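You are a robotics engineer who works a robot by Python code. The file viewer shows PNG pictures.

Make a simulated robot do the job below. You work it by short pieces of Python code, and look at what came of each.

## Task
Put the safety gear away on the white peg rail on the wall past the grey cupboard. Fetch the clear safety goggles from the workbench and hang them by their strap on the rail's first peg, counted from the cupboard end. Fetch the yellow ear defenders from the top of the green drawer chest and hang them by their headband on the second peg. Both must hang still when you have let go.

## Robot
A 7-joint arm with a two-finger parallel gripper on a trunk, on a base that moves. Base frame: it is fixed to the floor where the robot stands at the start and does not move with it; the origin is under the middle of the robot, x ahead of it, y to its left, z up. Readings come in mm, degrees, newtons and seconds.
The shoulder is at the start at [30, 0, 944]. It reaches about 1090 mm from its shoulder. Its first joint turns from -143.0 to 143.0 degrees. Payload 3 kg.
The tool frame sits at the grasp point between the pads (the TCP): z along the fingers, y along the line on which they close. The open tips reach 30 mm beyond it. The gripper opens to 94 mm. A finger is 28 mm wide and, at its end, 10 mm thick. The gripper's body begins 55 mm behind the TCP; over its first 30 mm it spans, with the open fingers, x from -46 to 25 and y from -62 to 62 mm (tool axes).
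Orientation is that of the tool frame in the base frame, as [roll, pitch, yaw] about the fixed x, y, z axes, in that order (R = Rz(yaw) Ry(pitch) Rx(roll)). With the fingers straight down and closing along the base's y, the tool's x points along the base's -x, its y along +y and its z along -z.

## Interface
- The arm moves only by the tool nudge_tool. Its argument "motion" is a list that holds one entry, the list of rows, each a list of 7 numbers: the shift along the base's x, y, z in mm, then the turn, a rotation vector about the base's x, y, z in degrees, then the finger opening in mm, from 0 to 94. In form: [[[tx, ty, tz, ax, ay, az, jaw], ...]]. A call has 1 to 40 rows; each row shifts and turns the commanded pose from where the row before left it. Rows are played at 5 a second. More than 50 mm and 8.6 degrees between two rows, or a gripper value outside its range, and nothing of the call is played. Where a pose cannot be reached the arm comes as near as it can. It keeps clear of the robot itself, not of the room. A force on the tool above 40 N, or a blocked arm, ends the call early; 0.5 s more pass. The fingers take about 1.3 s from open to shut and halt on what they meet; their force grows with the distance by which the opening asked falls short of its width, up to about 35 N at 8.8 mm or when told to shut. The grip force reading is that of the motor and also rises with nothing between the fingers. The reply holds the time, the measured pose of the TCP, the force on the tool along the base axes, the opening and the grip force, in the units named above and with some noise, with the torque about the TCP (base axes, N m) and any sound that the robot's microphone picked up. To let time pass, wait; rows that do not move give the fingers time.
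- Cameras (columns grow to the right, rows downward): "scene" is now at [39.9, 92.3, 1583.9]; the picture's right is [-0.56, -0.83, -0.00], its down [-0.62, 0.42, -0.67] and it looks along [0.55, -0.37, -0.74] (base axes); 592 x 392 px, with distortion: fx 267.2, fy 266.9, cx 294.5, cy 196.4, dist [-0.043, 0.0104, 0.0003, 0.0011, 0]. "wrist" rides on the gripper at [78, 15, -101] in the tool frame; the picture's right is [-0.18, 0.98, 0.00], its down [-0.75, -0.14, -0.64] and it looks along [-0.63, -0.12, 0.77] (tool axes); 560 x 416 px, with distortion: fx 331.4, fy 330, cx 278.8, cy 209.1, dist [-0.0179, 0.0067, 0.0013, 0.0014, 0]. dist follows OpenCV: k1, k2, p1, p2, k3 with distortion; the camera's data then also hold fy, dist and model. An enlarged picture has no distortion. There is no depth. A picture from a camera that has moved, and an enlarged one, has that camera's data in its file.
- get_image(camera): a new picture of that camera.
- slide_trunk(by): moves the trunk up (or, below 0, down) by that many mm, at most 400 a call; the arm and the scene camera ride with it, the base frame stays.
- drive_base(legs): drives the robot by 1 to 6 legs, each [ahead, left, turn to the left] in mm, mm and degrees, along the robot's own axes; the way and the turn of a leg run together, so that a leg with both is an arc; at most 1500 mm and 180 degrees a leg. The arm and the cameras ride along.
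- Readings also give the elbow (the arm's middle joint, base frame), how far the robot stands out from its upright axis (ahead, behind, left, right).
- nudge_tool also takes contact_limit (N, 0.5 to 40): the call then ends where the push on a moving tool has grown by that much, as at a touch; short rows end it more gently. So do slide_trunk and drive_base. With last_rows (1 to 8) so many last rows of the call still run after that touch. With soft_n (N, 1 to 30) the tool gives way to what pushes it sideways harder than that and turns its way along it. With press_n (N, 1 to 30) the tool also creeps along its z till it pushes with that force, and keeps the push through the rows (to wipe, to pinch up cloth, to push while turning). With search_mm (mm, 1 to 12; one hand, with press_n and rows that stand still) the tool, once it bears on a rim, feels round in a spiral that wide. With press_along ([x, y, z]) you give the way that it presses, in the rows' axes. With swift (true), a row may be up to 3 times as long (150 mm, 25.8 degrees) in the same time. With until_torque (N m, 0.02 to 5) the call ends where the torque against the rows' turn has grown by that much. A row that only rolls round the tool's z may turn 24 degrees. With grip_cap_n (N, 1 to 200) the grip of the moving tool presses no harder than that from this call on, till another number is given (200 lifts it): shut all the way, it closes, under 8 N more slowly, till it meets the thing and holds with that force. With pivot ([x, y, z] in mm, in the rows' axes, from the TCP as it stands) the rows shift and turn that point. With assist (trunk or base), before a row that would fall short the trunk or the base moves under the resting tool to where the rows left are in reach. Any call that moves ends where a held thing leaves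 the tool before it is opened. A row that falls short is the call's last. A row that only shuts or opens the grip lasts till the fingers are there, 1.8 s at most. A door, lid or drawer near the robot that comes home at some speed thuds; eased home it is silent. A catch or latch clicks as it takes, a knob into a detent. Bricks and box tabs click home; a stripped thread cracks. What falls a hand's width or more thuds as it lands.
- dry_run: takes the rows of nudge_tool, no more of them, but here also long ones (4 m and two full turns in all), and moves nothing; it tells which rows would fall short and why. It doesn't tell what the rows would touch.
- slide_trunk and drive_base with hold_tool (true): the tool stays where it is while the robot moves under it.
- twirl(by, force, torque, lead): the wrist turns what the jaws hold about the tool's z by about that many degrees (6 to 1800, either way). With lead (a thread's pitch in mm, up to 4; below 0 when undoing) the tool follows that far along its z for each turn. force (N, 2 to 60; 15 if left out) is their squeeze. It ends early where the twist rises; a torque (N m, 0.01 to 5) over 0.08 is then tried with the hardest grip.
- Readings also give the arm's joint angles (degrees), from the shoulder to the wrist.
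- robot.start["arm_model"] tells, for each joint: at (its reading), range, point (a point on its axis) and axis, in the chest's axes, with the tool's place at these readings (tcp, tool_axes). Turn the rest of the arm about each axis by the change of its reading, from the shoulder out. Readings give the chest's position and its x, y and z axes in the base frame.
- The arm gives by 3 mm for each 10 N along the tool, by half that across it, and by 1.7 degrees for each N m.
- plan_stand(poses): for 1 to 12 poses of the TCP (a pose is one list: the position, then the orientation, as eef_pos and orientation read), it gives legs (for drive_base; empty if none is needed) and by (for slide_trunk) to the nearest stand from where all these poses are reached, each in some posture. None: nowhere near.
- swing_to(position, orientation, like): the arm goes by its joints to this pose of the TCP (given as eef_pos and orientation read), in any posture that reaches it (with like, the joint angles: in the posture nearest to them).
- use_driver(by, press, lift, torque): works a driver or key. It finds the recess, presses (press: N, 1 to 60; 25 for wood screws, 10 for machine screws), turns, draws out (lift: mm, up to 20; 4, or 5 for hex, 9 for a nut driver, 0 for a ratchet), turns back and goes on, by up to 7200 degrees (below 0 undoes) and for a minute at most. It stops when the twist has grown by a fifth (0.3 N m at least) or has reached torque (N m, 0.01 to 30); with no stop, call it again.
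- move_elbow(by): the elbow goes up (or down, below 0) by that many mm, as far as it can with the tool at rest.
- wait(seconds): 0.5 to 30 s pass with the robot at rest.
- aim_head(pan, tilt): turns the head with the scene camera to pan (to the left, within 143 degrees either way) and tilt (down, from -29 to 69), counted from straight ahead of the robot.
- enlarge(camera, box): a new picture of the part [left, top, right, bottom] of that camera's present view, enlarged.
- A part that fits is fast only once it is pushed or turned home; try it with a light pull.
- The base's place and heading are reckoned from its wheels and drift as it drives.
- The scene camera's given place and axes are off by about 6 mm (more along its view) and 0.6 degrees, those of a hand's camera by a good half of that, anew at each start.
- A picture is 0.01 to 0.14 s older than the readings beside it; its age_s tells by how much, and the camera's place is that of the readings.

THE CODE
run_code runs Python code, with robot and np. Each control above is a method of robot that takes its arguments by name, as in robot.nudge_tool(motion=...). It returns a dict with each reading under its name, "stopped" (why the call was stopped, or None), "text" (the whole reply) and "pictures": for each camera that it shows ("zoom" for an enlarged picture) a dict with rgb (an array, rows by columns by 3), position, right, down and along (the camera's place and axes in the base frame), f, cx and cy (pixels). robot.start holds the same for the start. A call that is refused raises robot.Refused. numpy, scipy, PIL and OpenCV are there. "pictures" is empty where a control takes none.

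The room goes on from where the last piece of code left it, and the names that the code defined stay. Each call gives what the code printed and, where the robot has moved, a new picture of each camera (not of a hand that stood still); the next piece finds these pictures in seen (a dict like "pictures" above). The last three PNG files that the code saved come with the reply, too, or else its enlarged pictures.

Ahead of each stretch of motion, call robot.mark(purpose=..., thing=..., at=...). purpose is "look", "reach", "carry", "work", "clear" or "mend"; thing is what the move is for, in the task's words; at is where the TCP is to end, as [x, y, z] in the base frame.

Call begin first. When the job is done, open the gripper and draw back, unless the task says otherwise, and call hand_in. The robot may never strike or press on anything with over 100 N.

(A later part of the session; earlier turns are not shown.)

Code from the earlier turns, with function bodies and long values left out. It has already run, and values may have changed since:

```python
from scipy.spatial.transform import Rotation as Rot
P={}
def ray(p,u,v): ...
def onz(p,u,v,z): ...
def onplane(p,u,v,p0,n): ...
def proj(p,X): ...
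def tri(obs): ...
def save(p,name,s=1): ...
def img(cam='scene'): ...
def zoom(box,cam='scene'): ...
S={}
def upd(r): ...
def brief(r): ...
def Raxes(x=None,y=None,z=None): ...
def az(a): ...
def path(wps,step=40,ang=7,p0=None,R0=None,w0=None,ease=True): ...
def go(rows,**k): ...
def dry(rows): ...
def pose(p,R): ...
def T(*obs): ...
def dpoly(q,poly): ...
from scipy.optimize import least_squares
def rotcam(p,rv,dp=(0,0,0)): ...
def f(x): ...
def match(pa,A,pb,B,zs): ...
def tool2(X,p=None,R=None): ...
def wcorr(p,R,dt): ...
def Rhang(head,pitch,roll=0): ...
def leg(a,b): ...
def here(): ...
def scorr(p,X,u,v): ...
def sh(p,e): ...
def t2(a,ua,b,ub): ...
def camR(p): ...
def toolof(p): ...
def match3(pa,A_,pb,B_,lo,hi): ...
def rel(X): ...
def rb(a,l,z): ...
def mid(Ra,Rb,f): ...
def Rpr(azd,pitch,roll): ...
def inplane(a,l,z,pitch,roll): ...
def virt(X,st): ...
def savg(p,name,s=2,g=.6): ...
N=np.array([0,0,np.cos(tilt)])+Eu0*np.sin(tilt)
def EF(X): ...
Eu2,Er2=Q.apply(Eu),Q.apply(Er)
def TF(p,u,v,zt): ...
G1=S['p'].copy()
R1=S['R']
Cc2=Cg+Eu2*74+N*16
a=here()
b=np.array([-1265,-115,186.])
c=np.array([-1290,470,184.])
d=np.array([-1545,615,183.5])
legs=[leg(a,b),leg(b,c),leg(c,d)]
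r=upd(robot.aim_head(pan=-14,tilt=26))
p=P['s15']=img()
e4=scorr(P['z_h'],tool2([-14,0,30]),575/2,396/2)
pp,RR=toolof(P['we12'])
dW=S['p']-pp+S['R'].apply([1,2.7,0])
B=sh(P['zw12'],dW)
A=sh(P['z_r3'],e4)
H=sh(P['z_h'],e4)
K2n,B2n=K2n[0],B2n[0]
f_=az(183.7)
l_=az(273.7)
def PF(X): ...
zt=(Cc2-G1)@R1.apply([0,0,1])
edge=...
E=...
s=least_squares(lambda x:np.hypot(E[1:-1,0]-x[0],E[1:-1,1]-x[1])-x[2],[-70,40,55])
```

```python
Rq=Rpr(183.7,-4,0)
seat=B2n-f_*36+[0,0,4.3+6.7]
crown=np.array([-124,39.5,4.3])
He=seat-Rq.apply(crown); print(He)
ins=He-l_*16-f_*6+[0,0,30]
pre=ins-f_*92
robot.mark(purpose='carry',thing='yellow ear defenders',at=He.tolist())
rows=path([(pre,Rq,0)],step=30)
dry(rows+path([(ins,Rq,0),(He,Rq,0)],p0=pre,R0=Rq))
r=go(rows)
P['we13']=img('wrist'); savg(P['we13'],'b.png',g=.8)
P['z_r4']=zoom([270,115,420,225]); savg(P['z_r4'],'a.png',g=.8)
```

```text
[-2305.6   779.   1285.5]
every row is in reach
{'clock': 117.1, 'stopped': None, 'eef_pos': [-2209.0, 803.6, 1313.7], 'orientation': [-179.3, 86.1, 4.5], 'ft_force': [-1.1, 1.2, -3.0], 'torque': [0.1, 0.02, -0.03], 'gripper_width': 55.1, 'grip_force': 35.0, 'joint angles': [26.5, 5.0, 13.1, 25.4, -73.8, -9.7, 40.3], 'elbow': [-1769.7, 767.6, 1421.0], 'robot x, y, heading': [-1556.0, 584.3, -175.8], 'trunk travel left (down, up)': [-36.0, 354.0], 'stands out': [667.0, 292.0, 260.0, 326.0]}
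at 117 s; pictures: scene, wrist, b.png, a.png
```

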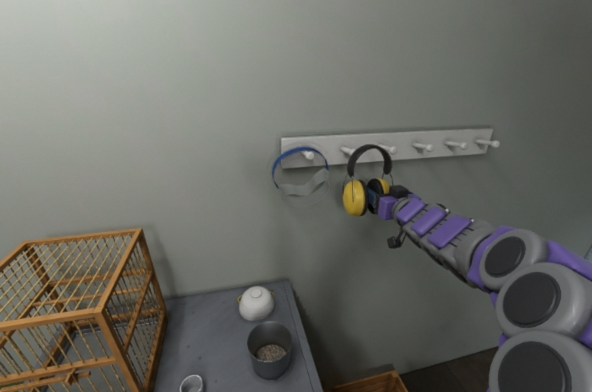

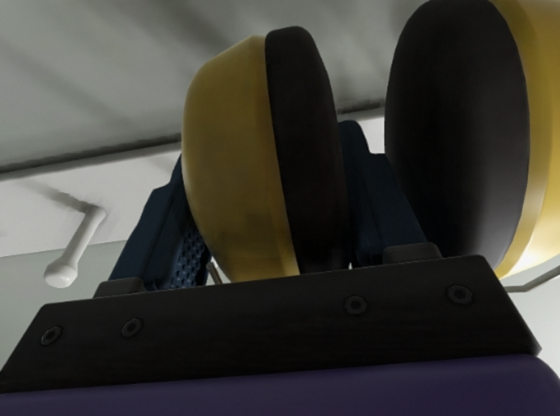

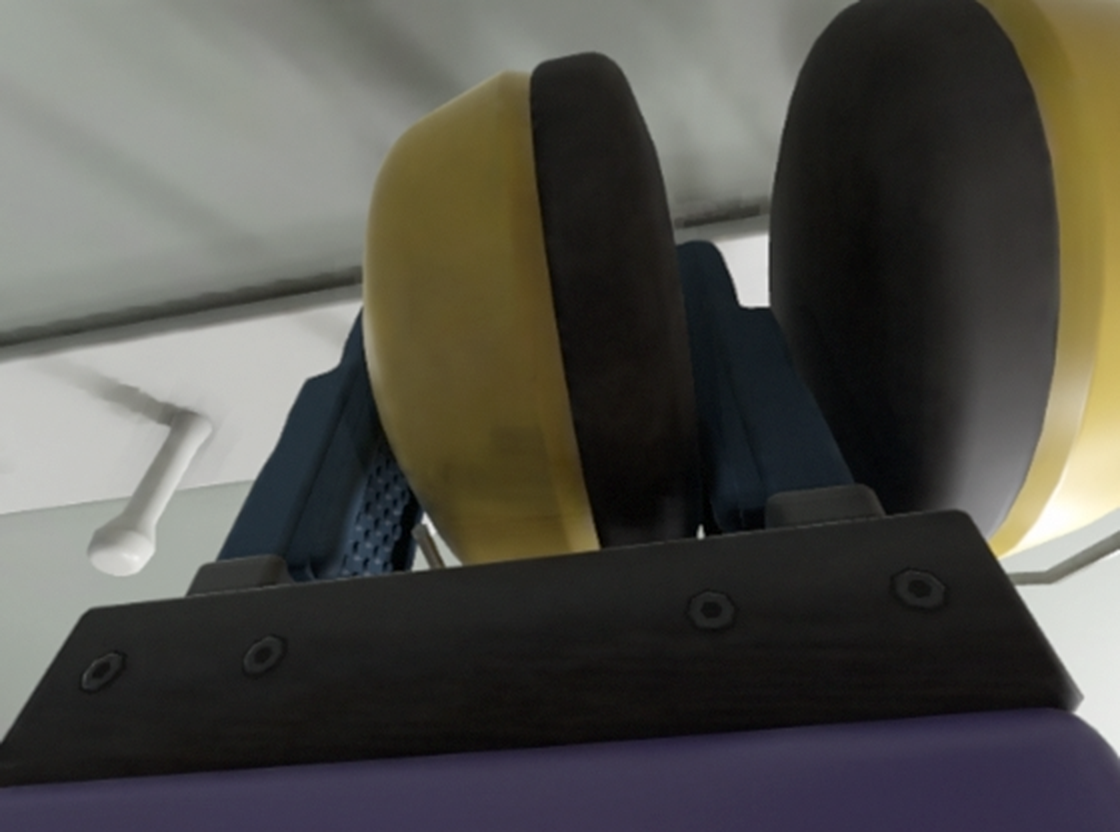

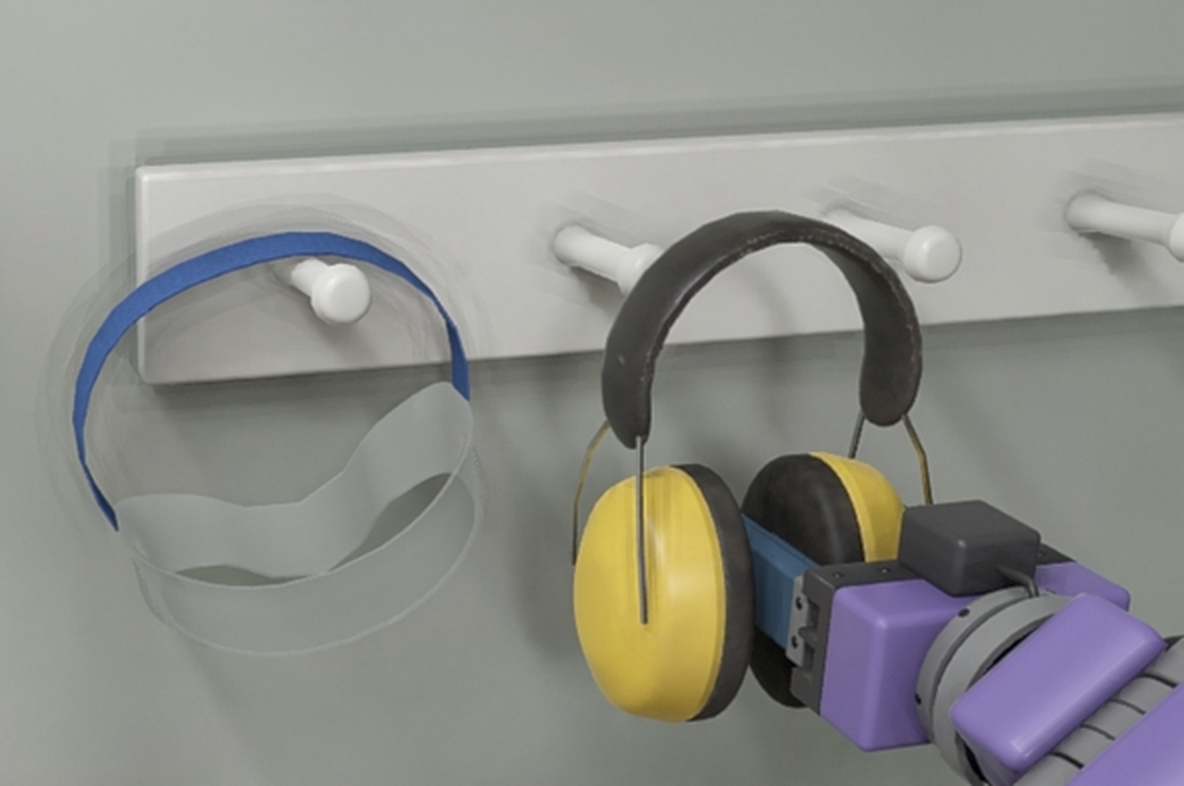

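```python
pp,RR=toolof(P['we13']); dW=S['p']-pp+S['R'].apply([1,2.7,0]); B=sh(P['we13'],dW); print(pp-S['p'])
for nm,ee in (('raw',np.zeros(3)),('e4',e4)):
    A=sh(P['z_r4'],ee); print(nm,'knob3',t2(A,(931,253),B,(121,548)),'base3',t2(A,(843,226),B,(194,428)))
    print('  pred base2 px',proj(A,B2n)*2+.5,'seen (574,245)')
def intool(p,pos,R):
    q=dict(p); q['position']=R.inv().apply(np.array(p['position'])-pos)
    for k in ('right','down','along'): q[k]=R.inv().apply(p[k])
    return q
pH=np.array([-2115.8,516.1,1314.7]); RH=Rot.from_euler('xyz',[-177.5,87.9,9.6],degrees=True)
for nm,ee in (('raw',np.zeros(3)),('e4',e4)):
    H1=intool(sh(P['z_h'],e4),pH,RH); H2=intool(sh(P['z_r4'],ee),S['p'],S['R'])
    print(nm,'tip px',proj(H2,[[-14,29,30],[-14,39,30]])*2+.5)
    for n,a,b in [('screw',(513,525),(840,575)),('entry L near',(293,347),(640,437)),('entry L far',(277,337),(609,422)),('entry R near',(650,305),(906,416)),('entry R far',(634,317),(862,413)),('wire end',(308,576),(644,622))]:
        print('  ',n,t2(H1,a,H2,b))
print('model entries',R1.inv().apply(np.array([Cc2+Er2*52-Eu2*14+N*2,Cc2-Er2*52-Eu2*14+N*2])-G1))
```

```text
[-0.4 -0.4  3. ]
raw knob3 (array([-2283.8,   916.1,  1385.5]), [47.2, 47.2]) base3 (array([-2352.9,   916.6,  1383.1]), [49.5, 49.5])
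  pred base2 px [[564.2 245.1]] seen (574,245)
e4 knob3 (array([-2283.6,   912.8,  1385. ]), [49.5, 49.5]) base3 (array([-2352.8,   913.6,  1382.7]), [52.0, 52.0])
  pred base2 px [[576.8 245.6]] seen (574,245)
raw tip px [[736.1 505.2]
 [712.3 507.7]]
   screw (array([-22. ,  38.2, -60.1]), [0.9, 0.9])
   entry L near (array([-57.9,  87.8,  -3.8]), [0.4, 0.4])
   entry L far (array([-56.7,  91.5,  12.8]), [1.7, 1.7])
   entry R near (array([-57.2, -16. ,  -5.6]), [0.7, 0.7])
   entry R far (array([-46.7, -16.4,  20.3]), [3.3, 3.3])
   wire end (array([  4.2,  91.7, -24.7]), [0.5, 0.5])
e4 tip px [[749.7 505.6]
 [725.9 508.1]]
   screw (array([-16.7,  36.5, -48.9]), [0.1, 0.1])
   entry L near (array([-53.4,  87.2,   8.5]), [0.4, 0.4])
   entry L far (array([-52.2,  91. ,  25.2]), [2.6, 2.6])
   entry R near (array([-52.3, -19.3,   7.5]), [0.1, 0.1])
   entry R far (array([-41.6, -19.6,  33.7]), [4.3, 4.3])
   wire end (array([  9.8,  91.3, -13.3]), [0.4, 0.4])
model entries [[-56.2 -11.2 -13.8]
 [-56.2  92.8 -13.6]]
at 117 s; pictures: none, as the robot has not moved
```

```python
A=sh(P['z_r4'],e4*.6)
X,res=t2(A,(1083,213),B,(194,428)); print('base4',X,res,'-> base2',X+l_*250, 'was',B2n)
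print('crown now',PF(tool2([-123,37.5,6])),'ring centre at insertion',PF(ins+Rq.apply([-71,37.5,6])),'knob',PF(K2n))
```

```text
base4 [-2367.2   983.7  1395.8] [2.8, 2.8] -> base2 [-2351.1   734.2  1395.8] was [-2351.9   736.4  1397.9]
crown now [[132.6 -20.2  38. ]] ring centre at insertion [[ 44. -18. -12.]] knob [[69.5 -0.9  8.2]]
at 117 s; pictures: none, as the robot has not moved
```

```python
crown=np.array([-123,37.5,5.5]); He=B2n-f_*36+[0,0,10]-Rq.apply(crown); print(He)
ins=He-l_*15-f_*6+[0,0,29]
rows=path([(ins-f_*10,Rq,0),(ins+l_*2-[0,0,3],Rq,0),(He+[0,0,10],Rq,0)],step=11,ease=False)
rows+=[[0,0,-2.5,0,0,0,0]]*7
r=go(rows,contact_limit=3)
P['we14']=img('wrist')
P['z_r5']=zoom([270,115,420,225]); savg(P['z_r5'],'a.png',g=.8)
```

```text
[-2304.3   777.1  1285.6]
{'clock': 123.3, 'stopped': "stopped in row 17: the force on the tool changed by as much as was asked; the commanded pose now lies on the row's line, as far along as the tool got", 'eef_pos': [-2305.3, 777.0, 1287.1], 'orientation': [178.1, 86.1, 2.0], 'ft_force': [-0.1, -0.5, -0.5], 'torque': [-0.02, 0.03, 0.0], 'gripper_width': 55.1, 'grip_force': 34.5, 'joint angles': [17.1, 9.4, 11.4, 21.4, -66.0, -9.0, 39.4], 'elbow': [-1860.7, 747.3, 1387.3], 'robot x, y, heading': [-1556.0, 584.3, -175.8], 'trunk travel left (down, up)': [-36.0, 354.0], 'stands out': [764.0, 292.0, 260.0, 307.0]}
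at 123 s; pictures: scene, wrist, a.png
```

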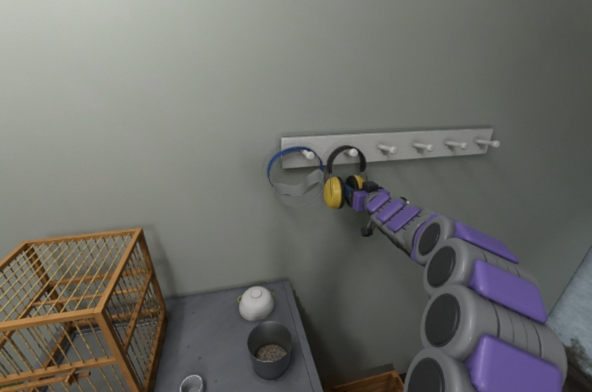

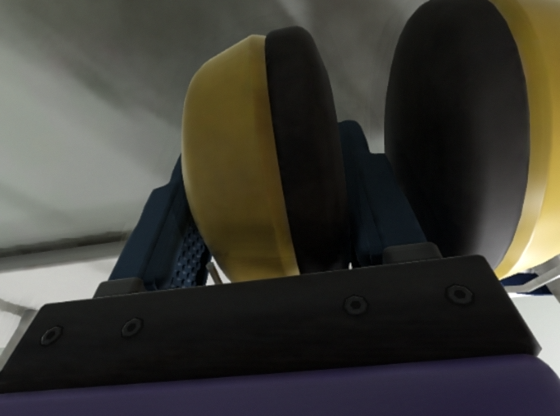

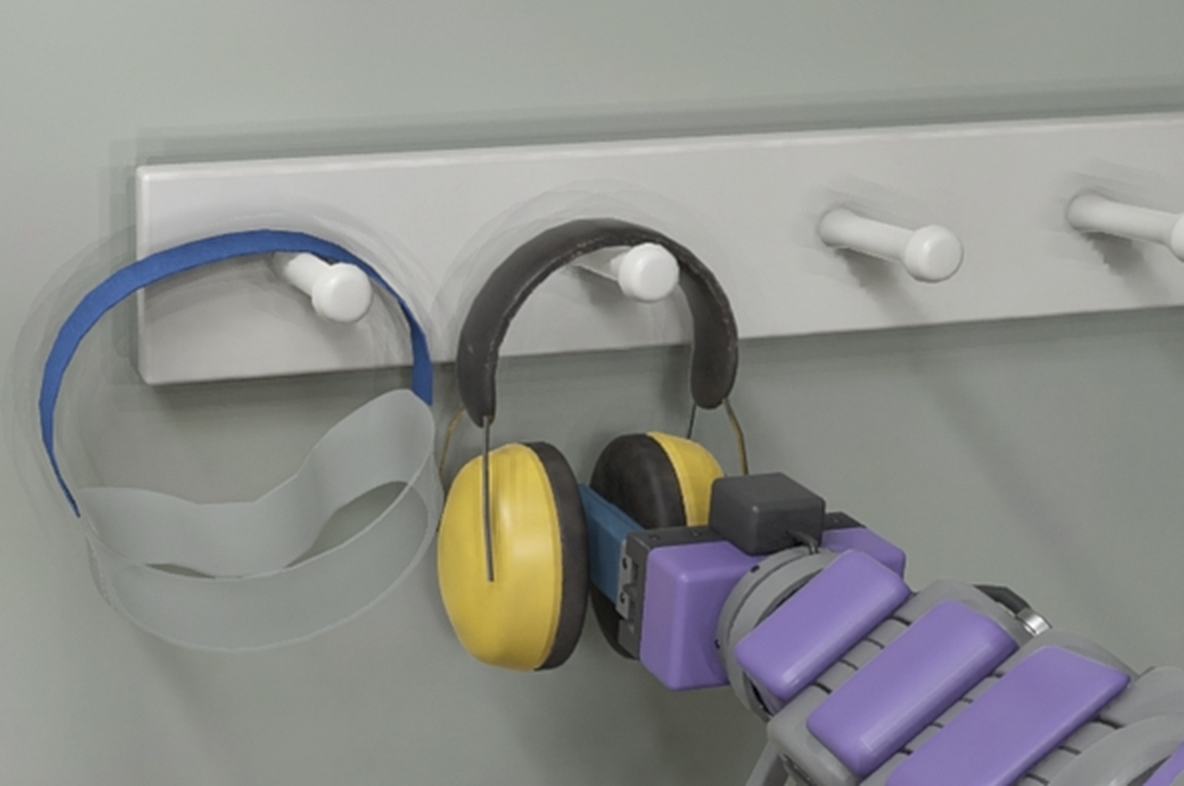

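```python
robot.mark(purpose='clear',thing='yellow ear defenders',at=(S['p']-f_*190).tolist())
r=go([[0,0,0,0,0,0,j] for j in (52,57,61,65,65)])
P['we15']=img('wrist'); savg(P['we15'],'b.png',g=.7)
P['z_r6']=zoom([262,125,392,218]); savg(P['z_r6'],'a.png',g=.8)
```

```text
{'clock': 125.4, 'stopped': None, 'eef_pos': [-2304.3, 776.8, 1287.8], 'orientation': [174.9, 85.8, -1.3], 'ft_force': [0.7, 0.7, 0.5], 'torque': [0.0, -0.02, -0.02], 'gripper_width': 65.0, 'grip_force': 0.0, 'joint angles': [17.3, 9.4, 11.3, 21.4, -66.7, -9.0, 40.5], 'elbow': [-1861.5, 746.6, 1392.8], 'robot x, y, heading': [-1556.0, 584.3, -175.8], 'trunk travel left (down, up)': [-36.0, 354.0], 'stands out': [763.0, 292.0, 260.0, 307.0]}
at 125 s; pictures: scene, wrist, b.png, a.png
```

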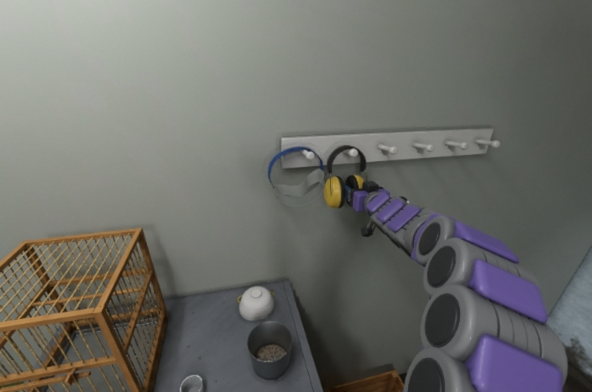

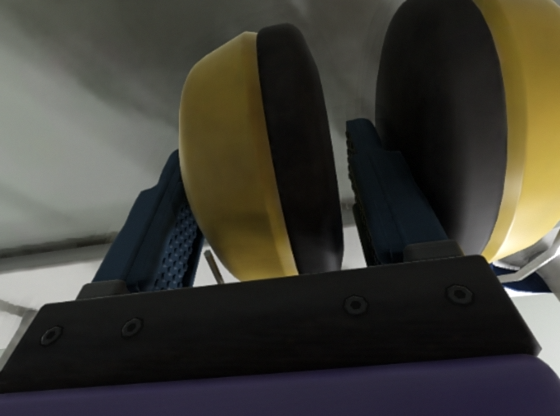

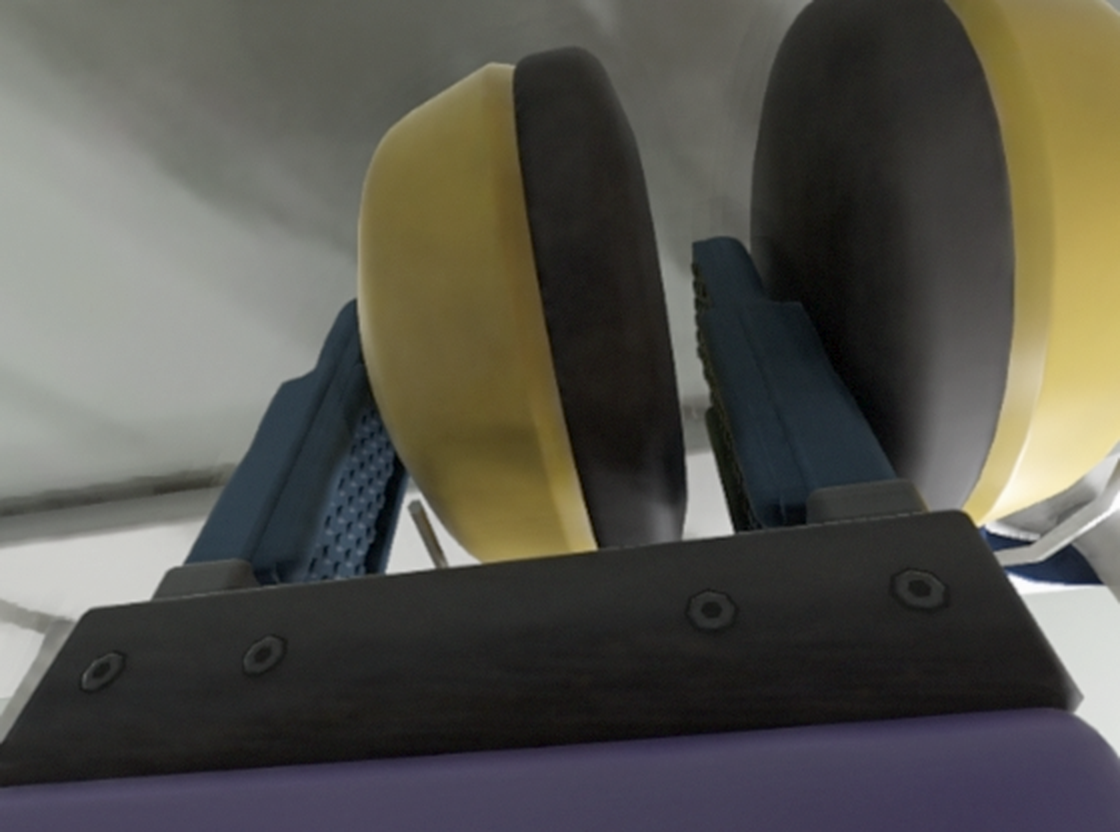

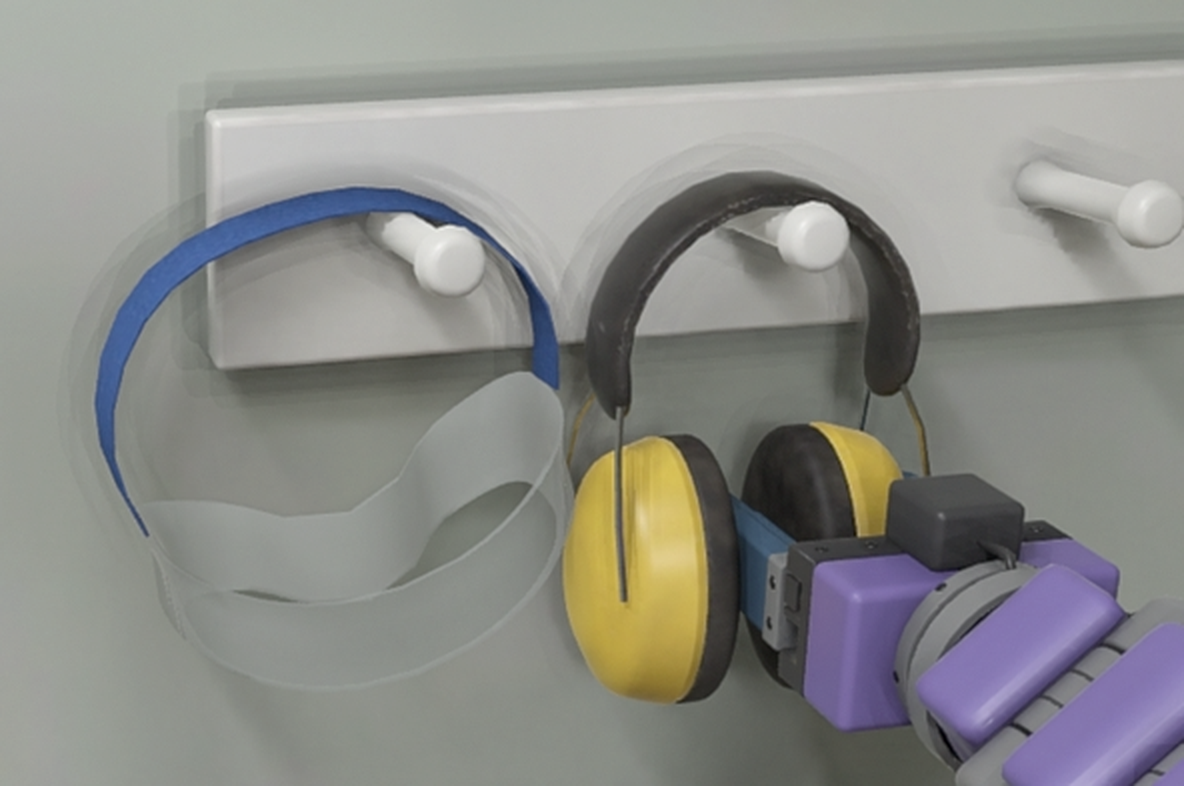

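```python
R_=S['R']; p_=S['p'].copy()
rows=[[*map(float,R_.apply([0,y,z])),0,0,0,65] for y,z in [(-1.5,-2),(-1,-5),(0,-9),(0,-12),(0,-14),(0,-16),(0,-18),(0,-22)]]
rows+=[[*map(float,R_.apply([0,0,z])),0,0,0,j] for z,j in [(-26,72),(-28,80),(-24,88),(-14,94),(-6,94)]]
dry(rows)
r=go(rows)
P['we16']=img('wrist'); savg(P['we16'],'b.png',g=.7)
P['z_r7']=zoom([262,125,392,218]); savg(P['z_r7'],'a.png',g=.8)
```

```text
every row is in reach
{'clock': 128.5, 'stopped': None, 'eef_pos': [-2109.0, 792.2, 1302.0], 'orientation': [178.1, 86.1, 2.0], 'ft_force': [-0.5, 0.0, 0.3], 'torque': [-0.01, -0.01, 0.0], 'gripper_width': 94.1, 'grip_force': 0.0, 'joint angles': [37.8, 0.8, 16.7, 31.0, -73.8, -10.1, 29.4], 'elbow': [-1675.0, 768.5, 1422.3], 'robot x, y, heading': [-1556.0, 584.3, -175.8], 'trunk travel left (down, up)': [-36.0, 354.0], 'stands out': [568.0, 293.0, 260.0, 307.0]}
at 128 s; pictures: scene, wrist, b.png, a.png
```

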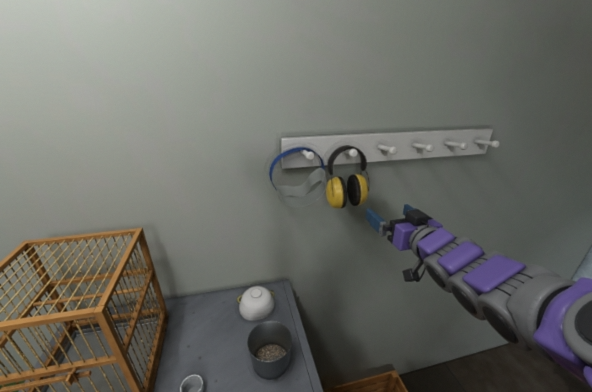

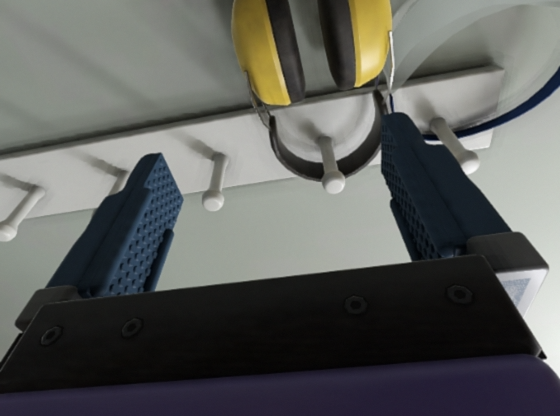

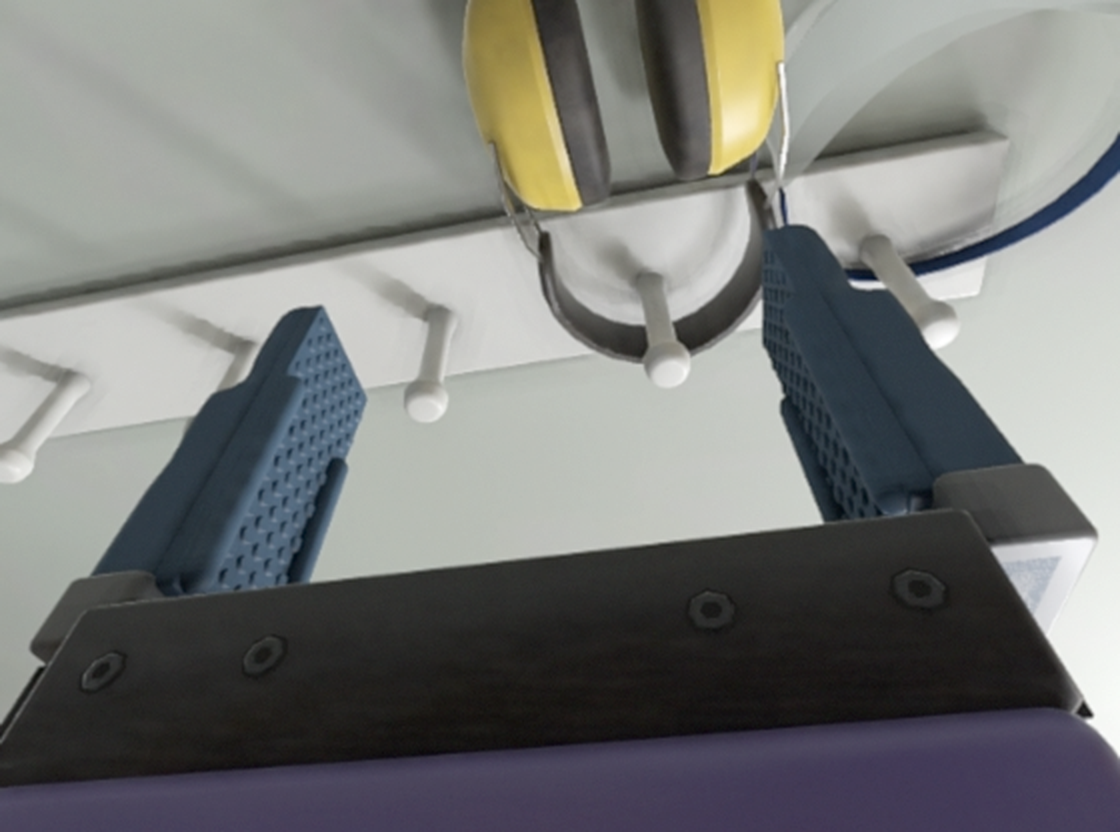

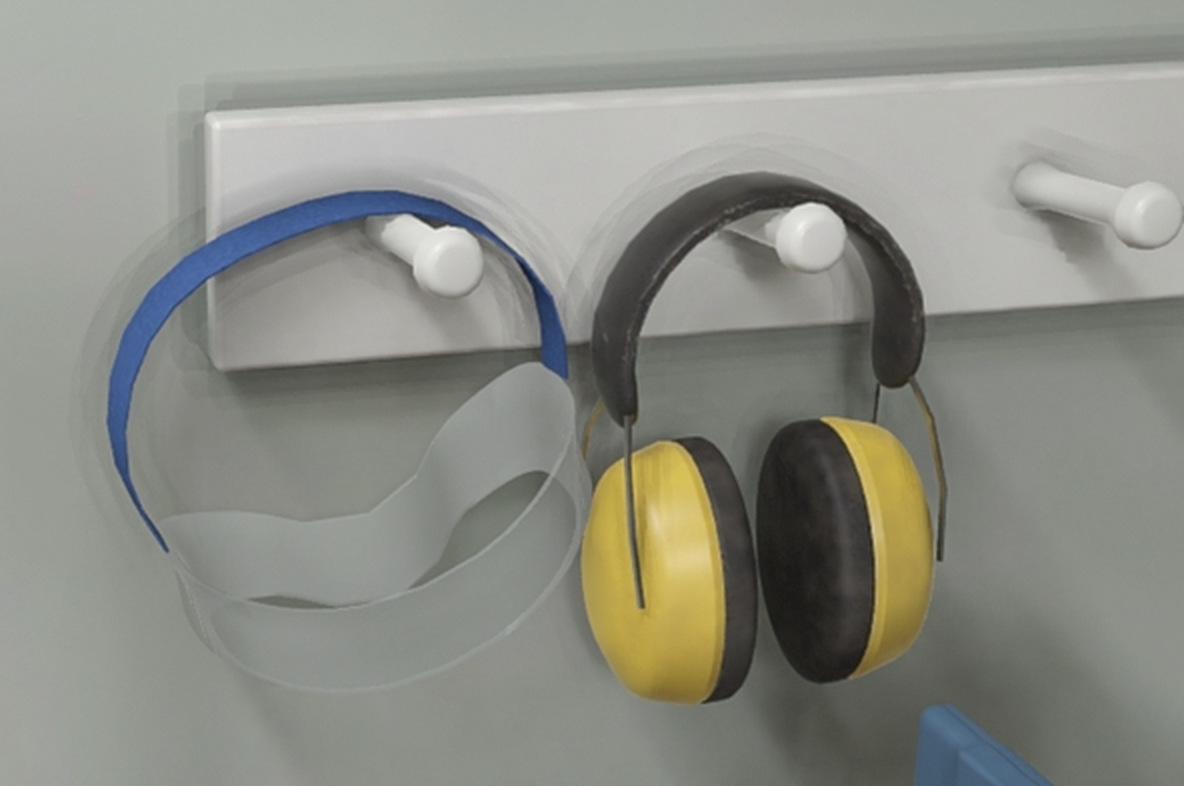

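```python
def feat(p):
    im=np.array(p['rgb']).astype(float); R_,G_,B_=im[...,0],im[...,1],im[...,2]
    out=[]
    for m in ((B_-R_>30)&(np.arange(im.shape[1])[None]<300),(R_-B_>55)):
        ys,xs=np.nonzero(m); out+= [round(xs.mean(),2),round(ys.mean(),2)]
    return out
print(feat(P['z_r7']))
r=robot.wait(seconds=4); z=zoom([262,125,392,218]); print(feat(z))
for i in range(4):
    r=robot.wait(seconds=0.6); z=zoom([262,125,392,218]); print(r['clock'],feat(z))
print(r['text'].split('head pan')[1])
savg(z,'a.png',g=.8); P['zwf']=zoom([220,0,559,220],'wrist'); savg(P['zwf'],'b.png',g=.8)
```

```text
[np.float64(139.42), np.float64(143.41), np.float64(364.29), np.float64(281.38)]
[np.float64(139.27), np.float64(143.35), np.float64(364.42), np.float64(281.34)]
133.1 [np.float64(139.38), np.float64(143.28), np.float64(364.37), np.float64(281.3)]
133.7 [np.float64(139.33), np.float64(143.27), np.float64(364.38), np.float64(281.29)]
134.3 [np.float64(139.24), np.float64(143.22), np.float64(364.38), np.float64(281.28)]
134.9 [np.float64(139.17), np.float64(143.23), np.float64(364.41), np.float64(281.32)]
, tilt: [-14.0, 26.0]
stops so far: 1
at 135 s; pictures: scene, wrist, a.png, b.png
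```

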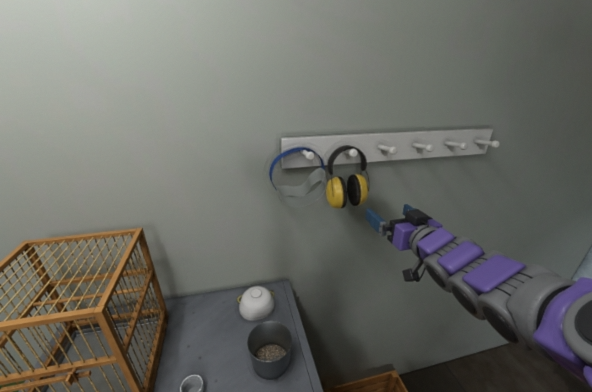

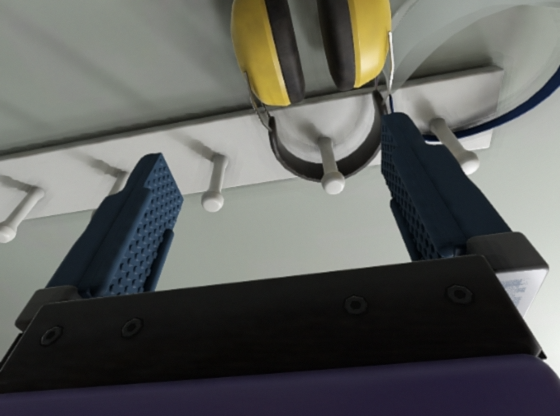

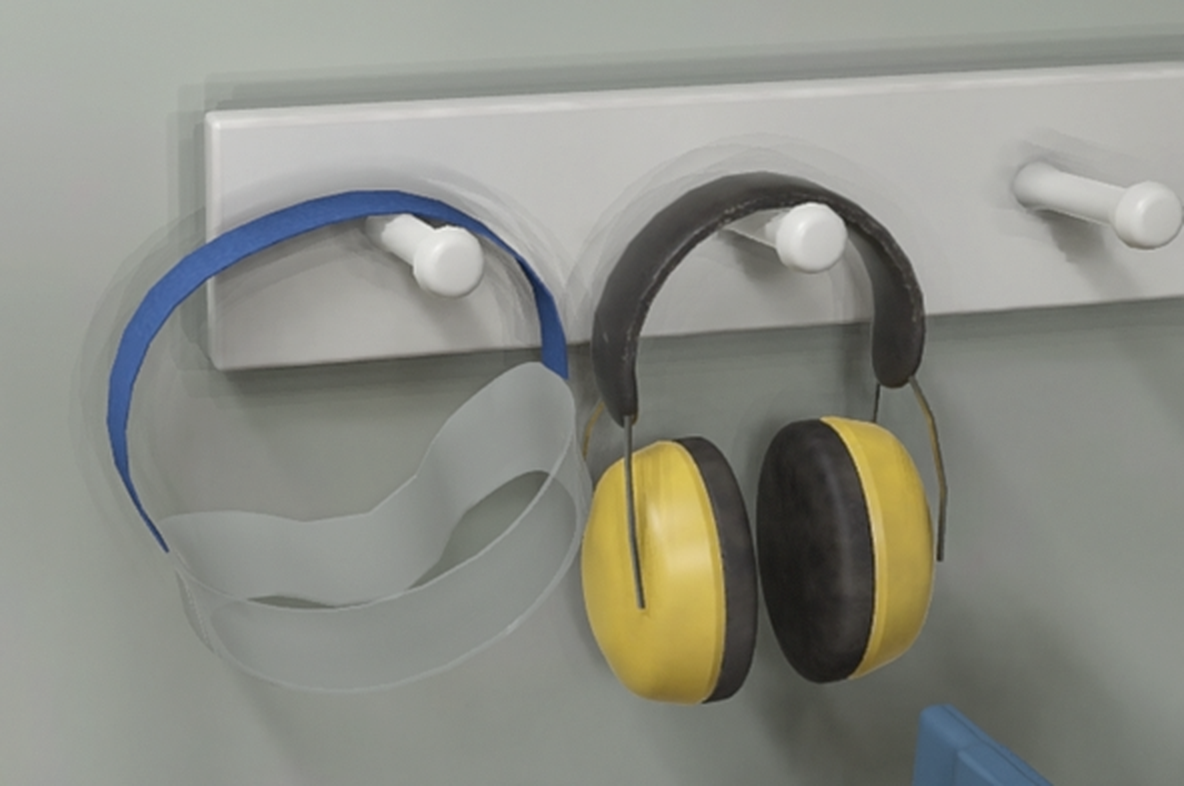

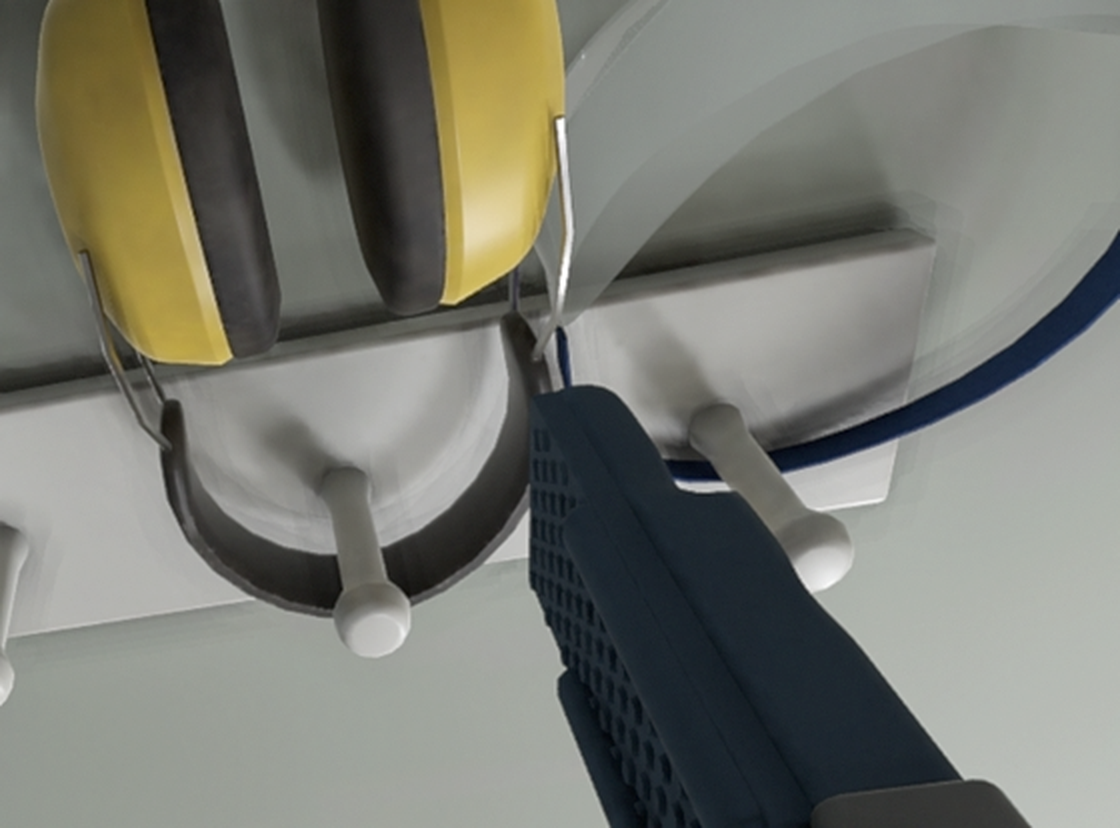

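Request:
hand_in()

```text
Handed in.
```

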